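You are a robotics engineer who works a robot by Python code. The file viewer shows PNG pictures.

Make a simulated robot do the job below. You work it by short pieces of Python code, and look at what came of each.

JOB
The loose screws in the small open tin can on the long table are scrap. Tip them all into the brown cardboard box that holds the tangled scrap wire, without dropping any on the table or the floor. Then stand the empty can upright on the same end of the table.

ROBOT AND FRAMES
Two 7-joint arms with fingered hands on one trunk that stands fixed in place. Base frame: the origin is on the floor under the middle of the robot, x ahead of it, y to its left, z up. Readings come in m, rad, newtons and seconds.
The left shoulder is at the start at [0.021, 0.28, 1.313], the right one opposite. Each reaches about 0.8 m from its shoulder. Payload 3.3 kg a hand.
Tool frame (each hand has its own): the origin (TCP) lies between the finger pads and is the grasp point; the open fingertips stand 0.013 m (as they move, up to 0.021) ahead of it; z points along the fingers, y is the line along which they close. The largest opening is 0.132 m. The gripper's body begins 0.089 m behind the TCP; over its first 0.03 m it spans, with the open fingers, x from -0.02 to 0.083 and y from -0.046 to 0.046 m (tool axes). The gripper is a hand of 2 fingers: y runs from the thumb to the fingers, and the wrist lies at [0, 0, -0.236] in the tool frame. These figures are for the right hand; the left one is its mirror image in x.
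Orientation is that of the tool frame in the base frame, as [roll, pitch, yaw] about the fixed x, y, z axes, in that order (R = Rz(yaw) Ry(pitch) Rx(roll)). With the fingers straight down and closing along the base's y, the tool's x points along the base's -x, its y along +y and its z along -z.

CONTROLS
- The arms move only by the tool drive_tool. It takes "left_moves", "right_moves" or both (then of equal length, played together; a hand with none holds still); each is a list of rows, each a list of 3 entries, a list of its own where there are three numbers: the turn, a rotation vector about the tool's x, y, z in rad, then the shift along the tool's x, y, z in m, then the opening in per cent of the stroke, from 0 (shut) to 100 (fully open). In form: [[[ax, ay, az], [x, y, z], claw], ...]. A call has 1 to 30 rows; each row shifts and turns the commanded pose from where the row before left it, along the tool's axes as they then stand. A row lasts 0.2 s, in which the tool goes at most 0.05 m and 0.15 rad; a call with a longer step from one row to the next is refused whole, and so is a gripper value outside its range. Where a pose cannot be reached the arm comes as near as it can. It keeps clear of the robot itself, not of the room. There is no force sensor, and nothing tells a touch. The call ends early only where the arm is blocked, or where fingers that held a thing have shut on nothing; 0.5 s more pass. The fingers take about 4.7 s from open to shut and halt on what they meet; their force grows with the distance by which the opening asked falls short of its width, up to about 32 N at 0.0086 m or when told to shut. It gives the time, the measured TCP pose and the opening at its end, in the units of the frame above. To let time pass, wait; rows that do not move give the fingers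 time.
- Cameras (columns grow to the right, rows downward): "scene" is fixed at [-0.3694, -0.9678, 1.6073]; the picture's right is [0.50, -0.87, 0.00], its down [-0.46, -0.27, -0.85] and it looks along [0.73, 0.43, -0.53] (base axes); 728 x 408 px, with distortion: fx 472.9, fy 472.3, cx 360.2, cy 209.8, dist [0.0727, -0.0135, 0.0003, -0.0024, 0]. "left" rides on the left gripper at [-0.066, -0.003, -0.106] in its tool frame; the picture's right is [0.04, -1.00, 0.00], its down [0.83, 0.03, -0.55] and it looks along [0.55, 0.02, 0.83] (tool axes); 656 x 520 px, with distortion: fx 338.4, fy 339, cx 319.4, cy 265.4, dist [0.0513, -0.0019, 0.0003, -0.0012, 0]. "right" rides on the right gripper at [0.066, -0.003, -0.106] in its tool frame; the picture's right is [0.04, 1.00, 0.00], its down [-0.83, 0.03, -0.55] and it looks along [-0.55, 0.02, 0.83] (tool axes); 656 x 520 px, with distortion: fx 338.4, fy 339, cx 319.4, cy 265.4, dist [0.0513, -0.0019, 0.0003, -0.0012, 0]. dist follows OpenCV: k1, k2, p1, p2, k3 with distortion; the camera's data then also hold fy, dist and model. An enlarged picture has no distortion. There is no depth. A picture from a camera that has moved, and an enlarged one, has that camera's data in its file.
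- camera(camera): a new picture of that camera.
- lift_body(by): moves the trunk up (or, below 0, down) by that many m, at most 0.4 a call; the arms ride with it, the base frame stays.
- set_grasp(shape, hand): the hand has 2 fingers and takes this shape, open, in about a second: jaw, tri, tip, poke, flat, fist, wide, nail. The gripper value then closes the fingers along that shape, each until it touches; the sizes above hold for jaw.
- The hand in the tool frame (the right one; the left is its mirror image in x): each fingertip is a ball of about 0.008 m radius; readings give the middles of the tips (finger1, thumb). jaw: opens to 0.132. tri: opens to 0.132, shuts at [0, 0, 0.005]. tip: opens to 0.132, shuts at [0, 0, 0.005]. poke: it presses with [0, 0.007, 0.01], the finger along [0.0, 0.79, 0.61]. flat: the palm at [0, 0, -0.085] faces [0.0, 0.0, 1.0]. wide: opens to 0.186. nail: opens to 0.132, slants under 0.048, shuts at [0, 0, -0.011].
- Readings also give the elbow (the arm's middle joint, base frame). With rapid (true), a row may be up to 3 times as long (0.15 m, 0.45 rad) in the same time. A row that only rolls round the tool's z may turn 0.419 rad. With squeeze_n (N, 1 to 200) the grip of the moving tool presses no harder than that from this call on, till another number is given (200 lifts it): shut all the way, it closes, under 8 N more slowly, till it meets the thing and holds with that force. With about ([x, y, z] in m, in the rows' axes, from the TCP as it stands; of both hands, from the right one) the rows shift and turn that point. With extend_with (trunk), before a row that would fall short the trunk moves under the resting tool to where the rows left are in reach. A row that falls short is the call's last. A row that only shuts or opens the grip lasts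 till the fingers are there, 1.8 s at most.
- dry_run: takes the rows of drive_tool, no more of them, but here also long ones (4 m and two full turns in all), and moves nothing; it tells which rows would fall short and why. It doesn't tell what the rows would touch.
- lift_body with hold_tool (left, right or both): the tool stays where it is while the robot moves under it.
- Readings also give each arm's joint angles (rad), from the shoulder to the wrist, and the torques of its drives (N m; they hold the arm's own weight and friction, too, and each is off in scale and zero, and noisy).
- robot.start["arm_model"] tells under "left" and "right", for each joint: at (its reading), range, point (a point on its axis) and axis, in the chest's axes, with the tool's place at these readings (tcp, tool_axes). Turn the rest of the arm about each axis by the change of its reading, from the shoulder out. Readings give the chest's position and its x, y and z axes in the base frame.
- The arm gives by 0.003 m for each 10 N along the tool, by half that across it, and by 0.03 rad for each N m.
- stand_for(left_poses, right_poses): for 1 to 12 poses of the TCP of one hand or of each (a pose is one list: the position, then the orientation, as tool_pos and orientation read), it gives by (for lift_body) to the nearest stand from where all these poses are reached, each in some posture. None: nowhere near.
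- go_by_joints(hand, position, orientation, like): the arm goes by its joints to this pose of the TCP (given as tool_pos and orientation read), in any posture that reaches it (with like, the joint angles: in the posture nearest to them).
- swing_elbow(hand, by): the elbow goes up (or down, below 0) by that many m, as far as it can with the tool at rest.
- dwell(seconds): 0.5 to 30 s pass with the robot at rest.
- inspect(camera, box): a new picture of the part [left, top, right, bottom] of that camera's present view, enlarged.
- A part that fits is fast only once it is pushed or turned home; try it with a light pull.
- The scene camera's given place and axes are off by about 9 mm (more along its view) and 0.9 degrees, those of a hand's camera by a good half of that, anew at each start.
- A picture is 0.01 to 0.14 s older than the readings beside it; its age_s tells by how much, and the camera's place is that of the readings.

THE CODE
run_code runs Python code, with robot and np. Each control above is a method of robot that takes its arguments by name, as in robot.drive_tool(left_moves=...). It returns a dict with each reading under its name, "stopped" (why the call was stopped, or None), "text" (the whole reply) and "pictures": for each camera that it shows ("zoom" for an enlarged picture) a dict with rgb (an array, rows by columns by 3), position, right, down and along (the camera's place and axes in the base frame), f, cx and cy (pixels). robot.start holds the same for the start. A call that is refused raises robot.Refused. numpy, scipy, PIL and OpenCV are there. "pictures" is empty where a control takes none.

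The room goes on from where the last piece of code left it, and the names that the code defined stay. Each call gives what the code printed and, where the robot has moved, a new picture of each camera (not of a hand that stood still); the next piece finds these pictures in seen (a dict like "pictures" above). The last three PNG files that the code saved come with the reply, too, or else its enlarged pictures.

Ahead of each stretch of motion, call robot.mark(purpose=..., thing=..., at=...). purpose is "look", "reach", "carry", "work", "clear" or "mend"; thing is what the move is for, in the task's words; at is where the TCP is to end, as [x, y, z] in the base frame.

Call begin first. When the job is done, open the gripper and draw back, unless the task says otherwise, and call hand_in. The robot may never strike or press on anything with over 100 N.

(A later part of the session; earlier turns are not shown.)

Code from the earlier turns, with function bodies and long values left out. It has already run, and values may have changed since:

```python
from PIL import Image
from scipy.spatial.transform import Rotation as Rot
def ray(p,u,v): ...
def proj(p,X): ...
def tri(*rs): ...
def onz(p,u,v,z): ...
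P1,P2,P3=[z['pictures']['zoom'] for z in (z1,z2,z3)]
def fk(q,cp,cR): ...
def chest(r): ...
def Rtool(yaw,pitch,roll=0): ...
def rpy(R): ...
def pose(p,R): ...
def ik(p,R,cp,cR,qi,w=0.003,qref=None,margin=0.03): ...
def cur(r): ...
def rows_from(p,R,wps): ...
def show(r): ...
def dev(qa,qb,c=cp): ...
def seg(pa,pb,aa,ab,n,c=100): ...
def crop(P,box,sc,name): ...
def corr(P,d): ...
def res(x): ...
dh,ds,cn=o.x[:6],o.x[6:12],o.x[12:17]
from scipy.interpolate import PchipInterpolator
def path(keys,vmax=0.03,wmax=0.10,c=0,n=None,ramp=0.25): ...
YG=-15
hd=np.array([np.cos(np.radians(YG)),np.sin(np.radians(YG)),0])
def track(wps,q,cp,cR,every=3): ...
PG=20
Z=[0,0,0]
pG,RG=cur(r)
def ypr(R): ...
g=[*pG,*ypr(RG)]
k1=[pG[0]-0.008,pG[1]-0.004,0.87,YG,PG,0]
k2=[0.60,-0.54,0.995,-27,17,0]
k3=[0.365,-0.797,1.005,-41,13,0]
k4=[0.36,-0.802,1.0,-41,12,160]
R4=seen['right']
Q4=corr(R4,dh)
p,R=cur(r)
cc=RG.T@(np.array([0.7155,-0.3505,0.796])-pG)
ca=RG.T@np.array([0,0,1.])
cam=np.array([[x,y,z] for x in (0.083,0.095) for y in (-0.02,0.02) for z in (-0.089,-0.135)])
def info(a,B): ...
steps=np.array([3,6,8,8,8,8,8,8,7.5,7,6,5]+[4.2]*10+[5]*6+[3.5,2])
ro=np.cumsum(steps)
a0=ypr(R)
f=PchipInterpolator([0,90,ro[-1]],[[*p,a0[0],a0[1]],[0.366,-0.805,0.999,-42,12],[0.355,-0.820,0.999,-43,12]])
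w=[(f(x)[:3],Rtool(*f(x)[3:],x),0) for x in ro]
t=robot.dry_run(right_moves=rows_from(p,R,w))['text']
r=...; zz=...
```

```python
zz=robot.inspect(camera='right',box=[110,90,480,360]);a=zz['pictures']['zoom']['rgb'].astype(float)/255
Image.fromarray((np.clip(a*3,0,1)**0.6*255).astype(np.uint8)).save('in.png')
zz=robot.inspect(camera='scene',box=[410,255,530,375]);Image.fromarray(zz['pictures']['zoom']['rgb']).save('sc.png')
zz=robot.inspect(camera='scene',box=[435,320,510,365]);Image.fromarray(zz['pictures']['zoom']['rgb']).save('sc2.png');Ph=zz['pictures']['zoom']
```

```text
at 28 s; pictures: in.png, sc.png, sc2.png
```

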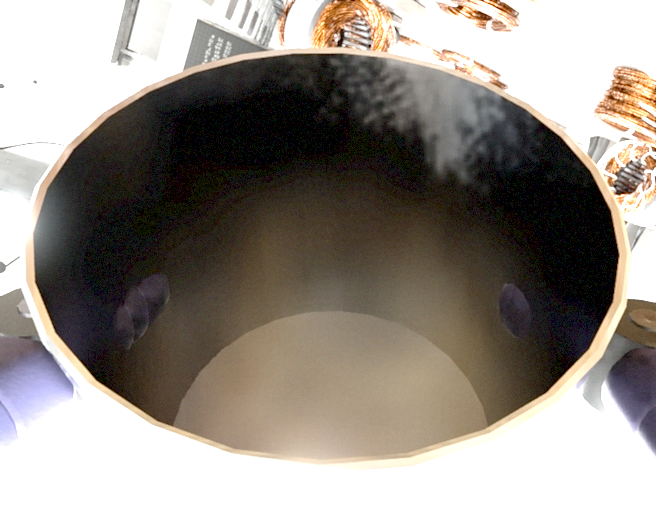

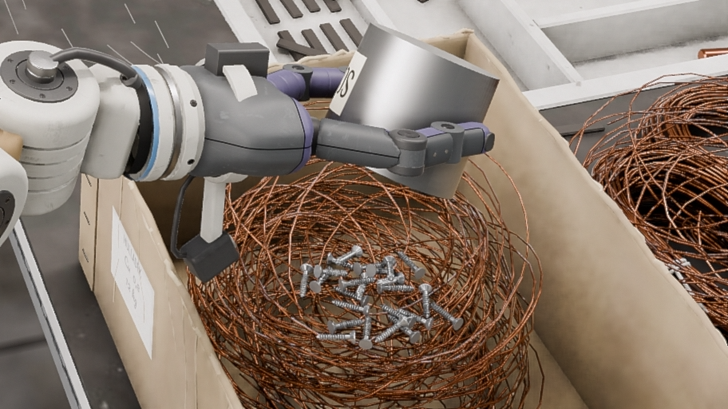

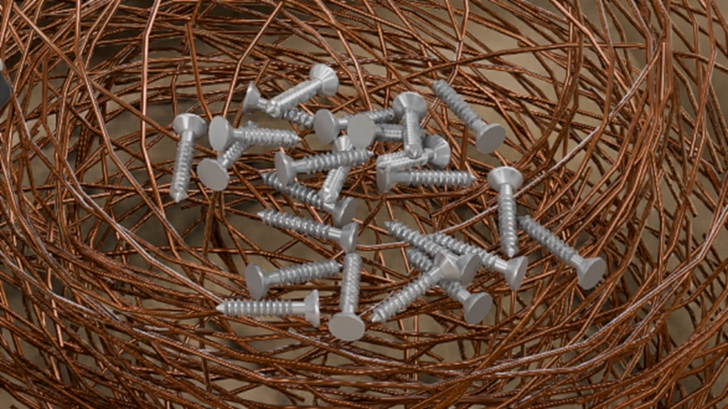

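```python
p,R=cur(r);a0=ypr(R);print(a0)
kE=[pG[0]-0.001,pG[1]-0.001,pG[2]+0.025,*g[3:]]
keys=[[*p,*a0],[0.395,-0.775,1.015,-40,13,90],[0.57,-0.575,0.995,-28,16,20],[0.705,-0.38,0.88,-16,19.5,0],kE]
w=path(keys,vmax=0.045,wmax=0.14,n=30,ramp=0.12)
rows=rows_from(p,R,w)
print(max(np.linalg.norm(x[0]) for x in rows),max(np.linalg.norm(x[1]) for x in rows))
for i in range(0,26,2):print(i,info(*w[i][:2]))
t=robot.dry_run(right_moves=rows)['text'];print(t)
if t.startswith('every') and max(np.linalg.norm(x[0]) for x in rows)<0.15 and max(np.linalg.norm(x[1]) for x in rows)<0.05:
    robot.mark(purpose='carry',thing='empty tin can',at=pG.tolist())
    r=robot.drive_tool(right_moves=rows);show(r);print(r['right_fingertips'])
    zz=robot.inspect(camera='scene',box=[320,180,410,240])
```

```text
[np.float64(-42.840912577192), np.float64(11.773255856778619), np.float64(159.80655061143042)]
0.1539224951593192 0.047520018352951526
0 tilt 142 lip [ 0.358 -0.817  0.953] uv [0.15  0.146] cam 0.924 fing 0.963
2 tilt 137 lip [ 0.355 -0.814  0.957] uv [0.15  0.142] cam 0.931 fing 0.959
4 tilt 126 lip [ 0.351 -0.808  0.962] uv [0.15  0.135] cam 0.947 fing 0.952
6 tilt 113 lip [ 0.35  -0.803  0.968] uv [0.146 0.13 ] cam 0.967 fing 0.948
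8 tilt 100 lip [ 0.353 -0.796  0.975] uv [0.139 0.127] cam 0.991 fing 0.947
10 tilt 86 lip [ 0.359 -0.787  0.983] uv [0.129 0.126] cam 1.015 fing 0.949
12 tilt 71 lip [ 0.376 -0.77   0.992] uv [0.105 0.126] cam 1.038 fing 0.947
14 tilt 55 lip [ 0.409 -0.737  1.001] uv [0.059 0.126] cam 1.060 fing 0.949
16 tilt 40 lip [ 0.452 -0.693  1.01 ] uv [-0.003  0.125] cam 1.077 fing 0.954
18 tilt 27 lip [ 0.499 -0.642  1.015] uv [-0.073  0.123] cam 1.086 fing 0.959
20 tilt 17 lip [ 0.544 -0.589  1.014] uv [-0.143  0.117] cam 1.087 fing 0.961
22 tilt 9 lip [ 0.596 -0.521  0.994] uv [-0.227  0.105] cam 1.068 fing 0.944
24 tilt 2 lip [ 0.645 -0.451  0.956] uv [-0.311  0.091] cam 1.029 fing 0.909
every row is in reach
right fingertips at the last pose, as now bent (base frame): [[0.717, -0.396, 0.819], [0.737, -0.316, 0.82]]
at 28 s; pictures: scene
```

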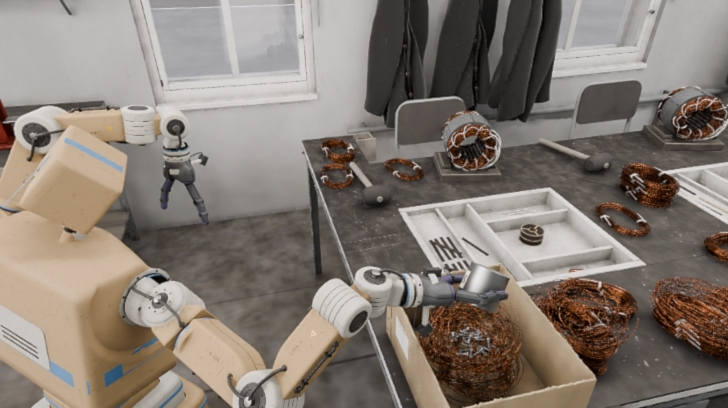

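```python
dense=[(p,R,0)]+path(keys,vmax=0.045,wmax=0.14,n=400,ramp=0.01)
dd=[((np.linalg.norm(b[0]-a[0])/0.046)**6+(Rot.from_matrix(a[1].T@b[1]).magnitude()/0.145)**6)**(1/6) for a,b in zip(dense,dense[1:])]
S=np.r_[0,np.cumsum(dd)]
m=(np.arange(30)+.5)/30;v=np.minimum(1,np.minimum(m/0.08,(1-m)/0.15));tt=np.cumsum(v)/v.sum()*S[-1]
w=[dense[int(np.argmin(np.abs(S-x)))] for x in tt]
rows=rows_from(p,R,w)
mx=(max(np.linalg.norm(x[0]) for x in rows),max(np.linalg.norm(x[1]) for x in rows));print(mx)
t=robot.dry_run(right_moves=rows)['text'];print(t)
if t.startswith('every') and mx[0]<0.15 and mx[1]<0.05:
    robot.mark(purpose='carry',thing='empty tin can',at=pG.tolist())
    r=robot.drive_tool(right_moves=rows);show(r);print(r['right_fingertips'])
    zz=robot.inspect(camera='scene',box=[320,180,410,240])
```

```text
(np.float64(0.14225858089411966), np.float64(0.0439678064082151))
every row is in reach
right fingertips at the last pose, as now bent (base frame): [[0.718, -0.395, 0.819], [0.738, -0.316, 0.819]]
None t 34.5 [0.723, -0.3576, 0.8204] [-3.135, -1.235, -0.261] w 0.0648 q [1.735, 0.726, -1.506, 1.463, -0.602, -0.923, -2.697] elb [0.2919, -0.4524, 0.9279] chest [0.0412, -0.0013, 0.9337] tq [12.07, -0.4, 6.18, 0.34, 1.66, -0.61, -0.04]
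[[-0.0001, 0.0378, 0.0048], [-0.0003, -0.0445, 0.0037]]
at 34 s; pictures: scene, right, 117_zoom.png
```

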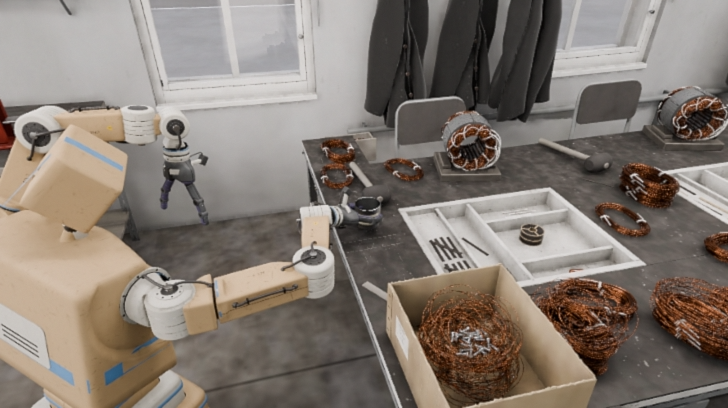

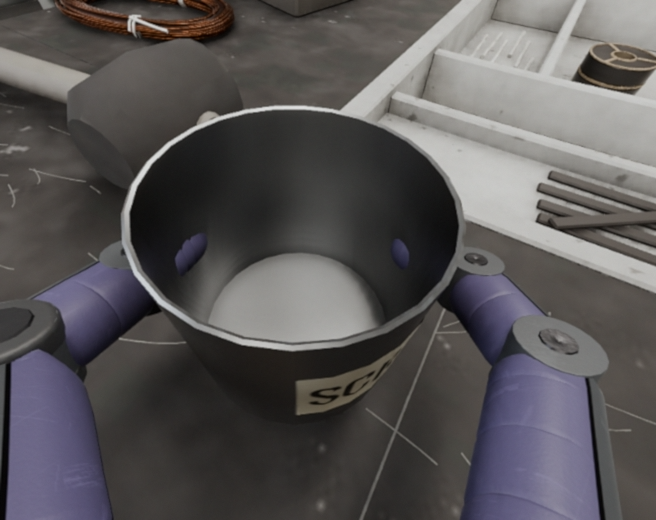

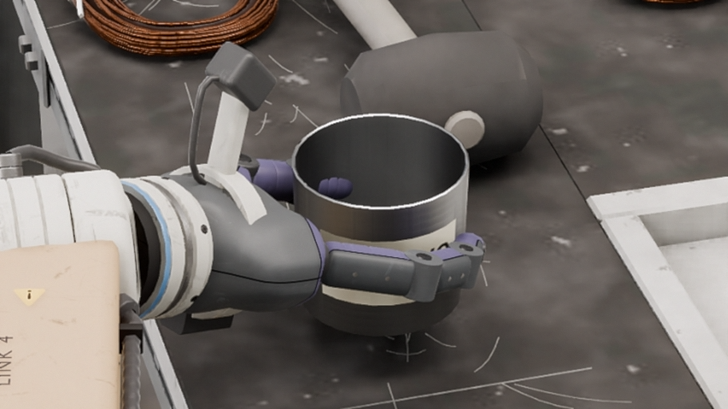

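```python
p,R=cur(r);pe=np.array([p[0],p[1],pG[2]-0.0003])
dR=Rot.from_matrix(R.T@RG).as_rotvec()
w=[(p+(pe-p)*t,R@Rot.from_rotvec(dR*t).as_matrix(),0) for t in (0.3,0.62,0.84,0.95,1.0)]
robot.mark(purpose='carry',thing='empty tin can',at=pe.tolist())
r=robot.drive_tool(right_moves=rows_from(p,R,w));show(r)
if r['stopped'] is None and abs(r['right_tool_pos'][2]-pG[2])<0.002:
    robot.mark(purpose='clear',thing='empty tin can',at=pe.tolist())
    r=robot.drive_tool(right_moves=[[Z,Z,100]]);show(r);print(r['right_fingertips'])
```

```text
None t 35.7 [0.7212, -0.3571, 0.7955] [3.129, -1.224, -0.255] w 0.0648 q [1.702, 0.719, -1.552, 1.456, -0.531, -0.935, -2.71] elb [0.2952, -0.4492, 0.9209] chest [0.0412, -0.0012, 0.9337] tq [12.32, 0.83, 6.2, 0.01, 1.67, -0.54, -0.02]
None t 37.1 [0.7211, -0.3571, 0.7959] [3.13, -1.224, -0.257] w 0.132 q [1.702, 0.719, -1.552, 1.454, -0.532, -0.935, -2.71] elb [0.2952, -0.4492, 0.9209] chest [0.041, -0.0011, 0.9337] tq [11.74, 0.15, 5.92, 0.15, 1.31, -0.45, 0.03]
[[-0.0007, 0.0738, 0.0052], [-0.0005, -0.0751, 0.0049]]
at 37 s; pictures: scene, right
```

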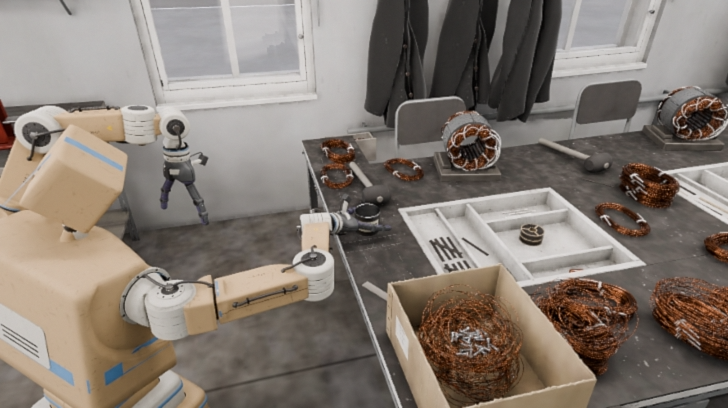

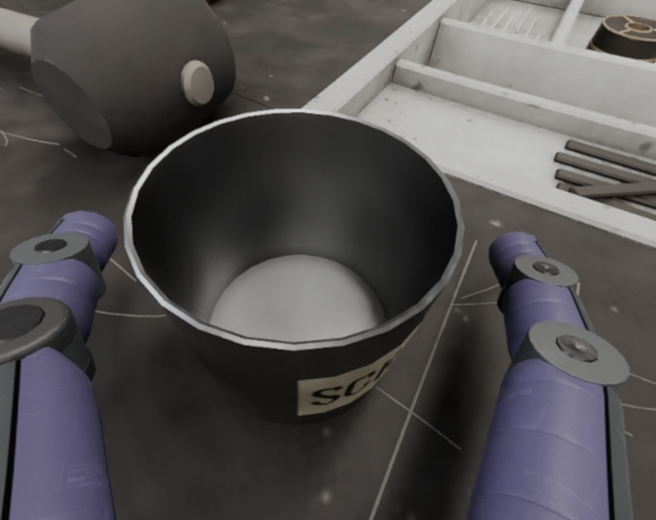

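```python
p,R=cur(r);a0=ypr(R);pe=p-0.115*hd+[0,0,0.10]
w=path([[*p,*a0],[*pe,*a0]],vmax=0.035,c=100)
rows=rows_from(p,R,w);t=robot.dry_run(right_moves=rows)['text'];print(t)
if t.startswith('every'):
    robot.mark(purpose='clear',thing='empty tin can',at=pe.tolist())
    r=robot.drive_tool(right_moves=rows);show(r)
    za=robot.inspect(camera='scene',box=[360,240,620,408])
    zb=robot.inspect(camera='scene',box=[310,180,500,300])
    zc=robot.inspect(camera='scene',box=[435,320,510,365])
```

```text
every row is in reach
right fingertips at the last pose, as now bent (base frame): [[0.597, -0.401, 0.894], [0.635, -0.257, 0.893]]
None t 38.9 [0.6111, -0.3286, 0.8947] [-3.134, -1.225, -0.271] w 0.132 q [2.203, 0.698, -1.721, 1.957, -1.47, -0.85, -1.677] elb [0.2764, -0.4443, 1.0309] chest [0.0408, -0.002, 0.9308] tq [9.96, -2.49, 5.22, -2.18, 0.1, -0.98, -0.03]
at 39 s; pictures: scene, right, 124_zoom.png, 125_zoom.png, 126_zoom.png
```

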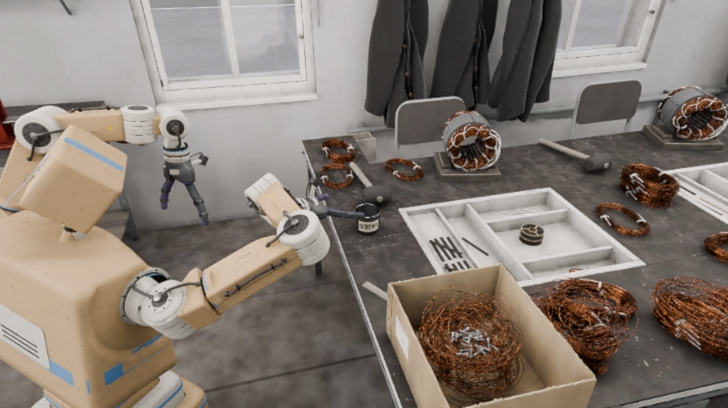

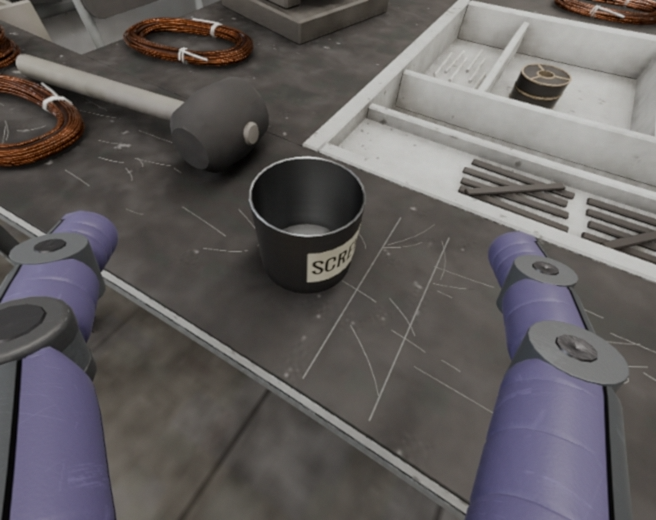

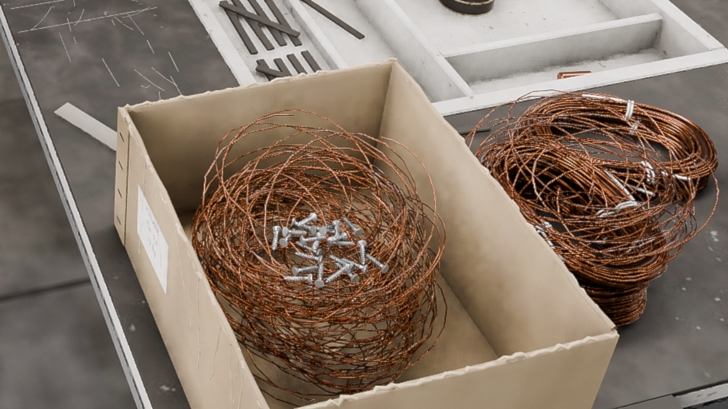

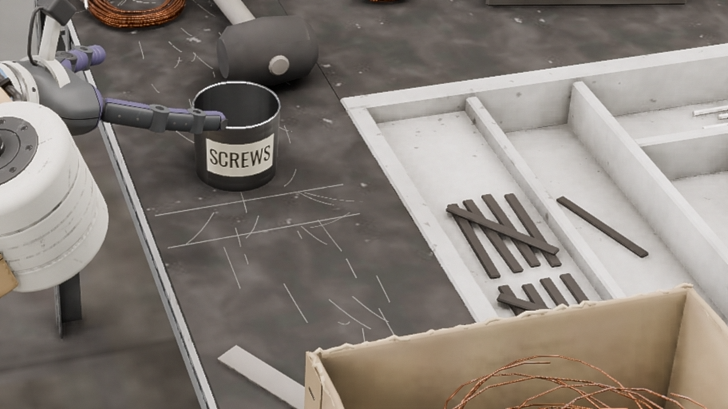

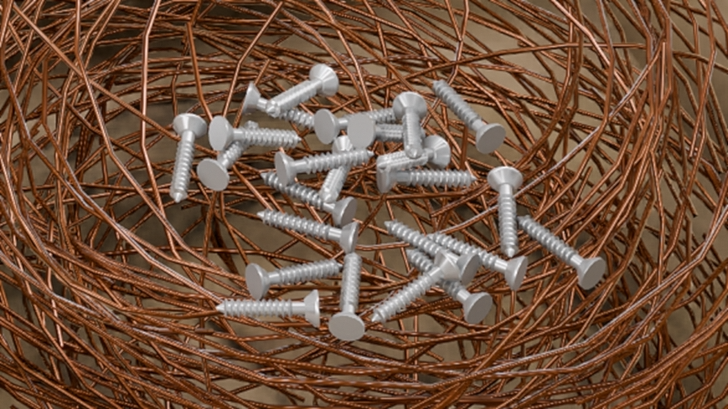

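Request:
hand_in()

```text
Handed in.
```

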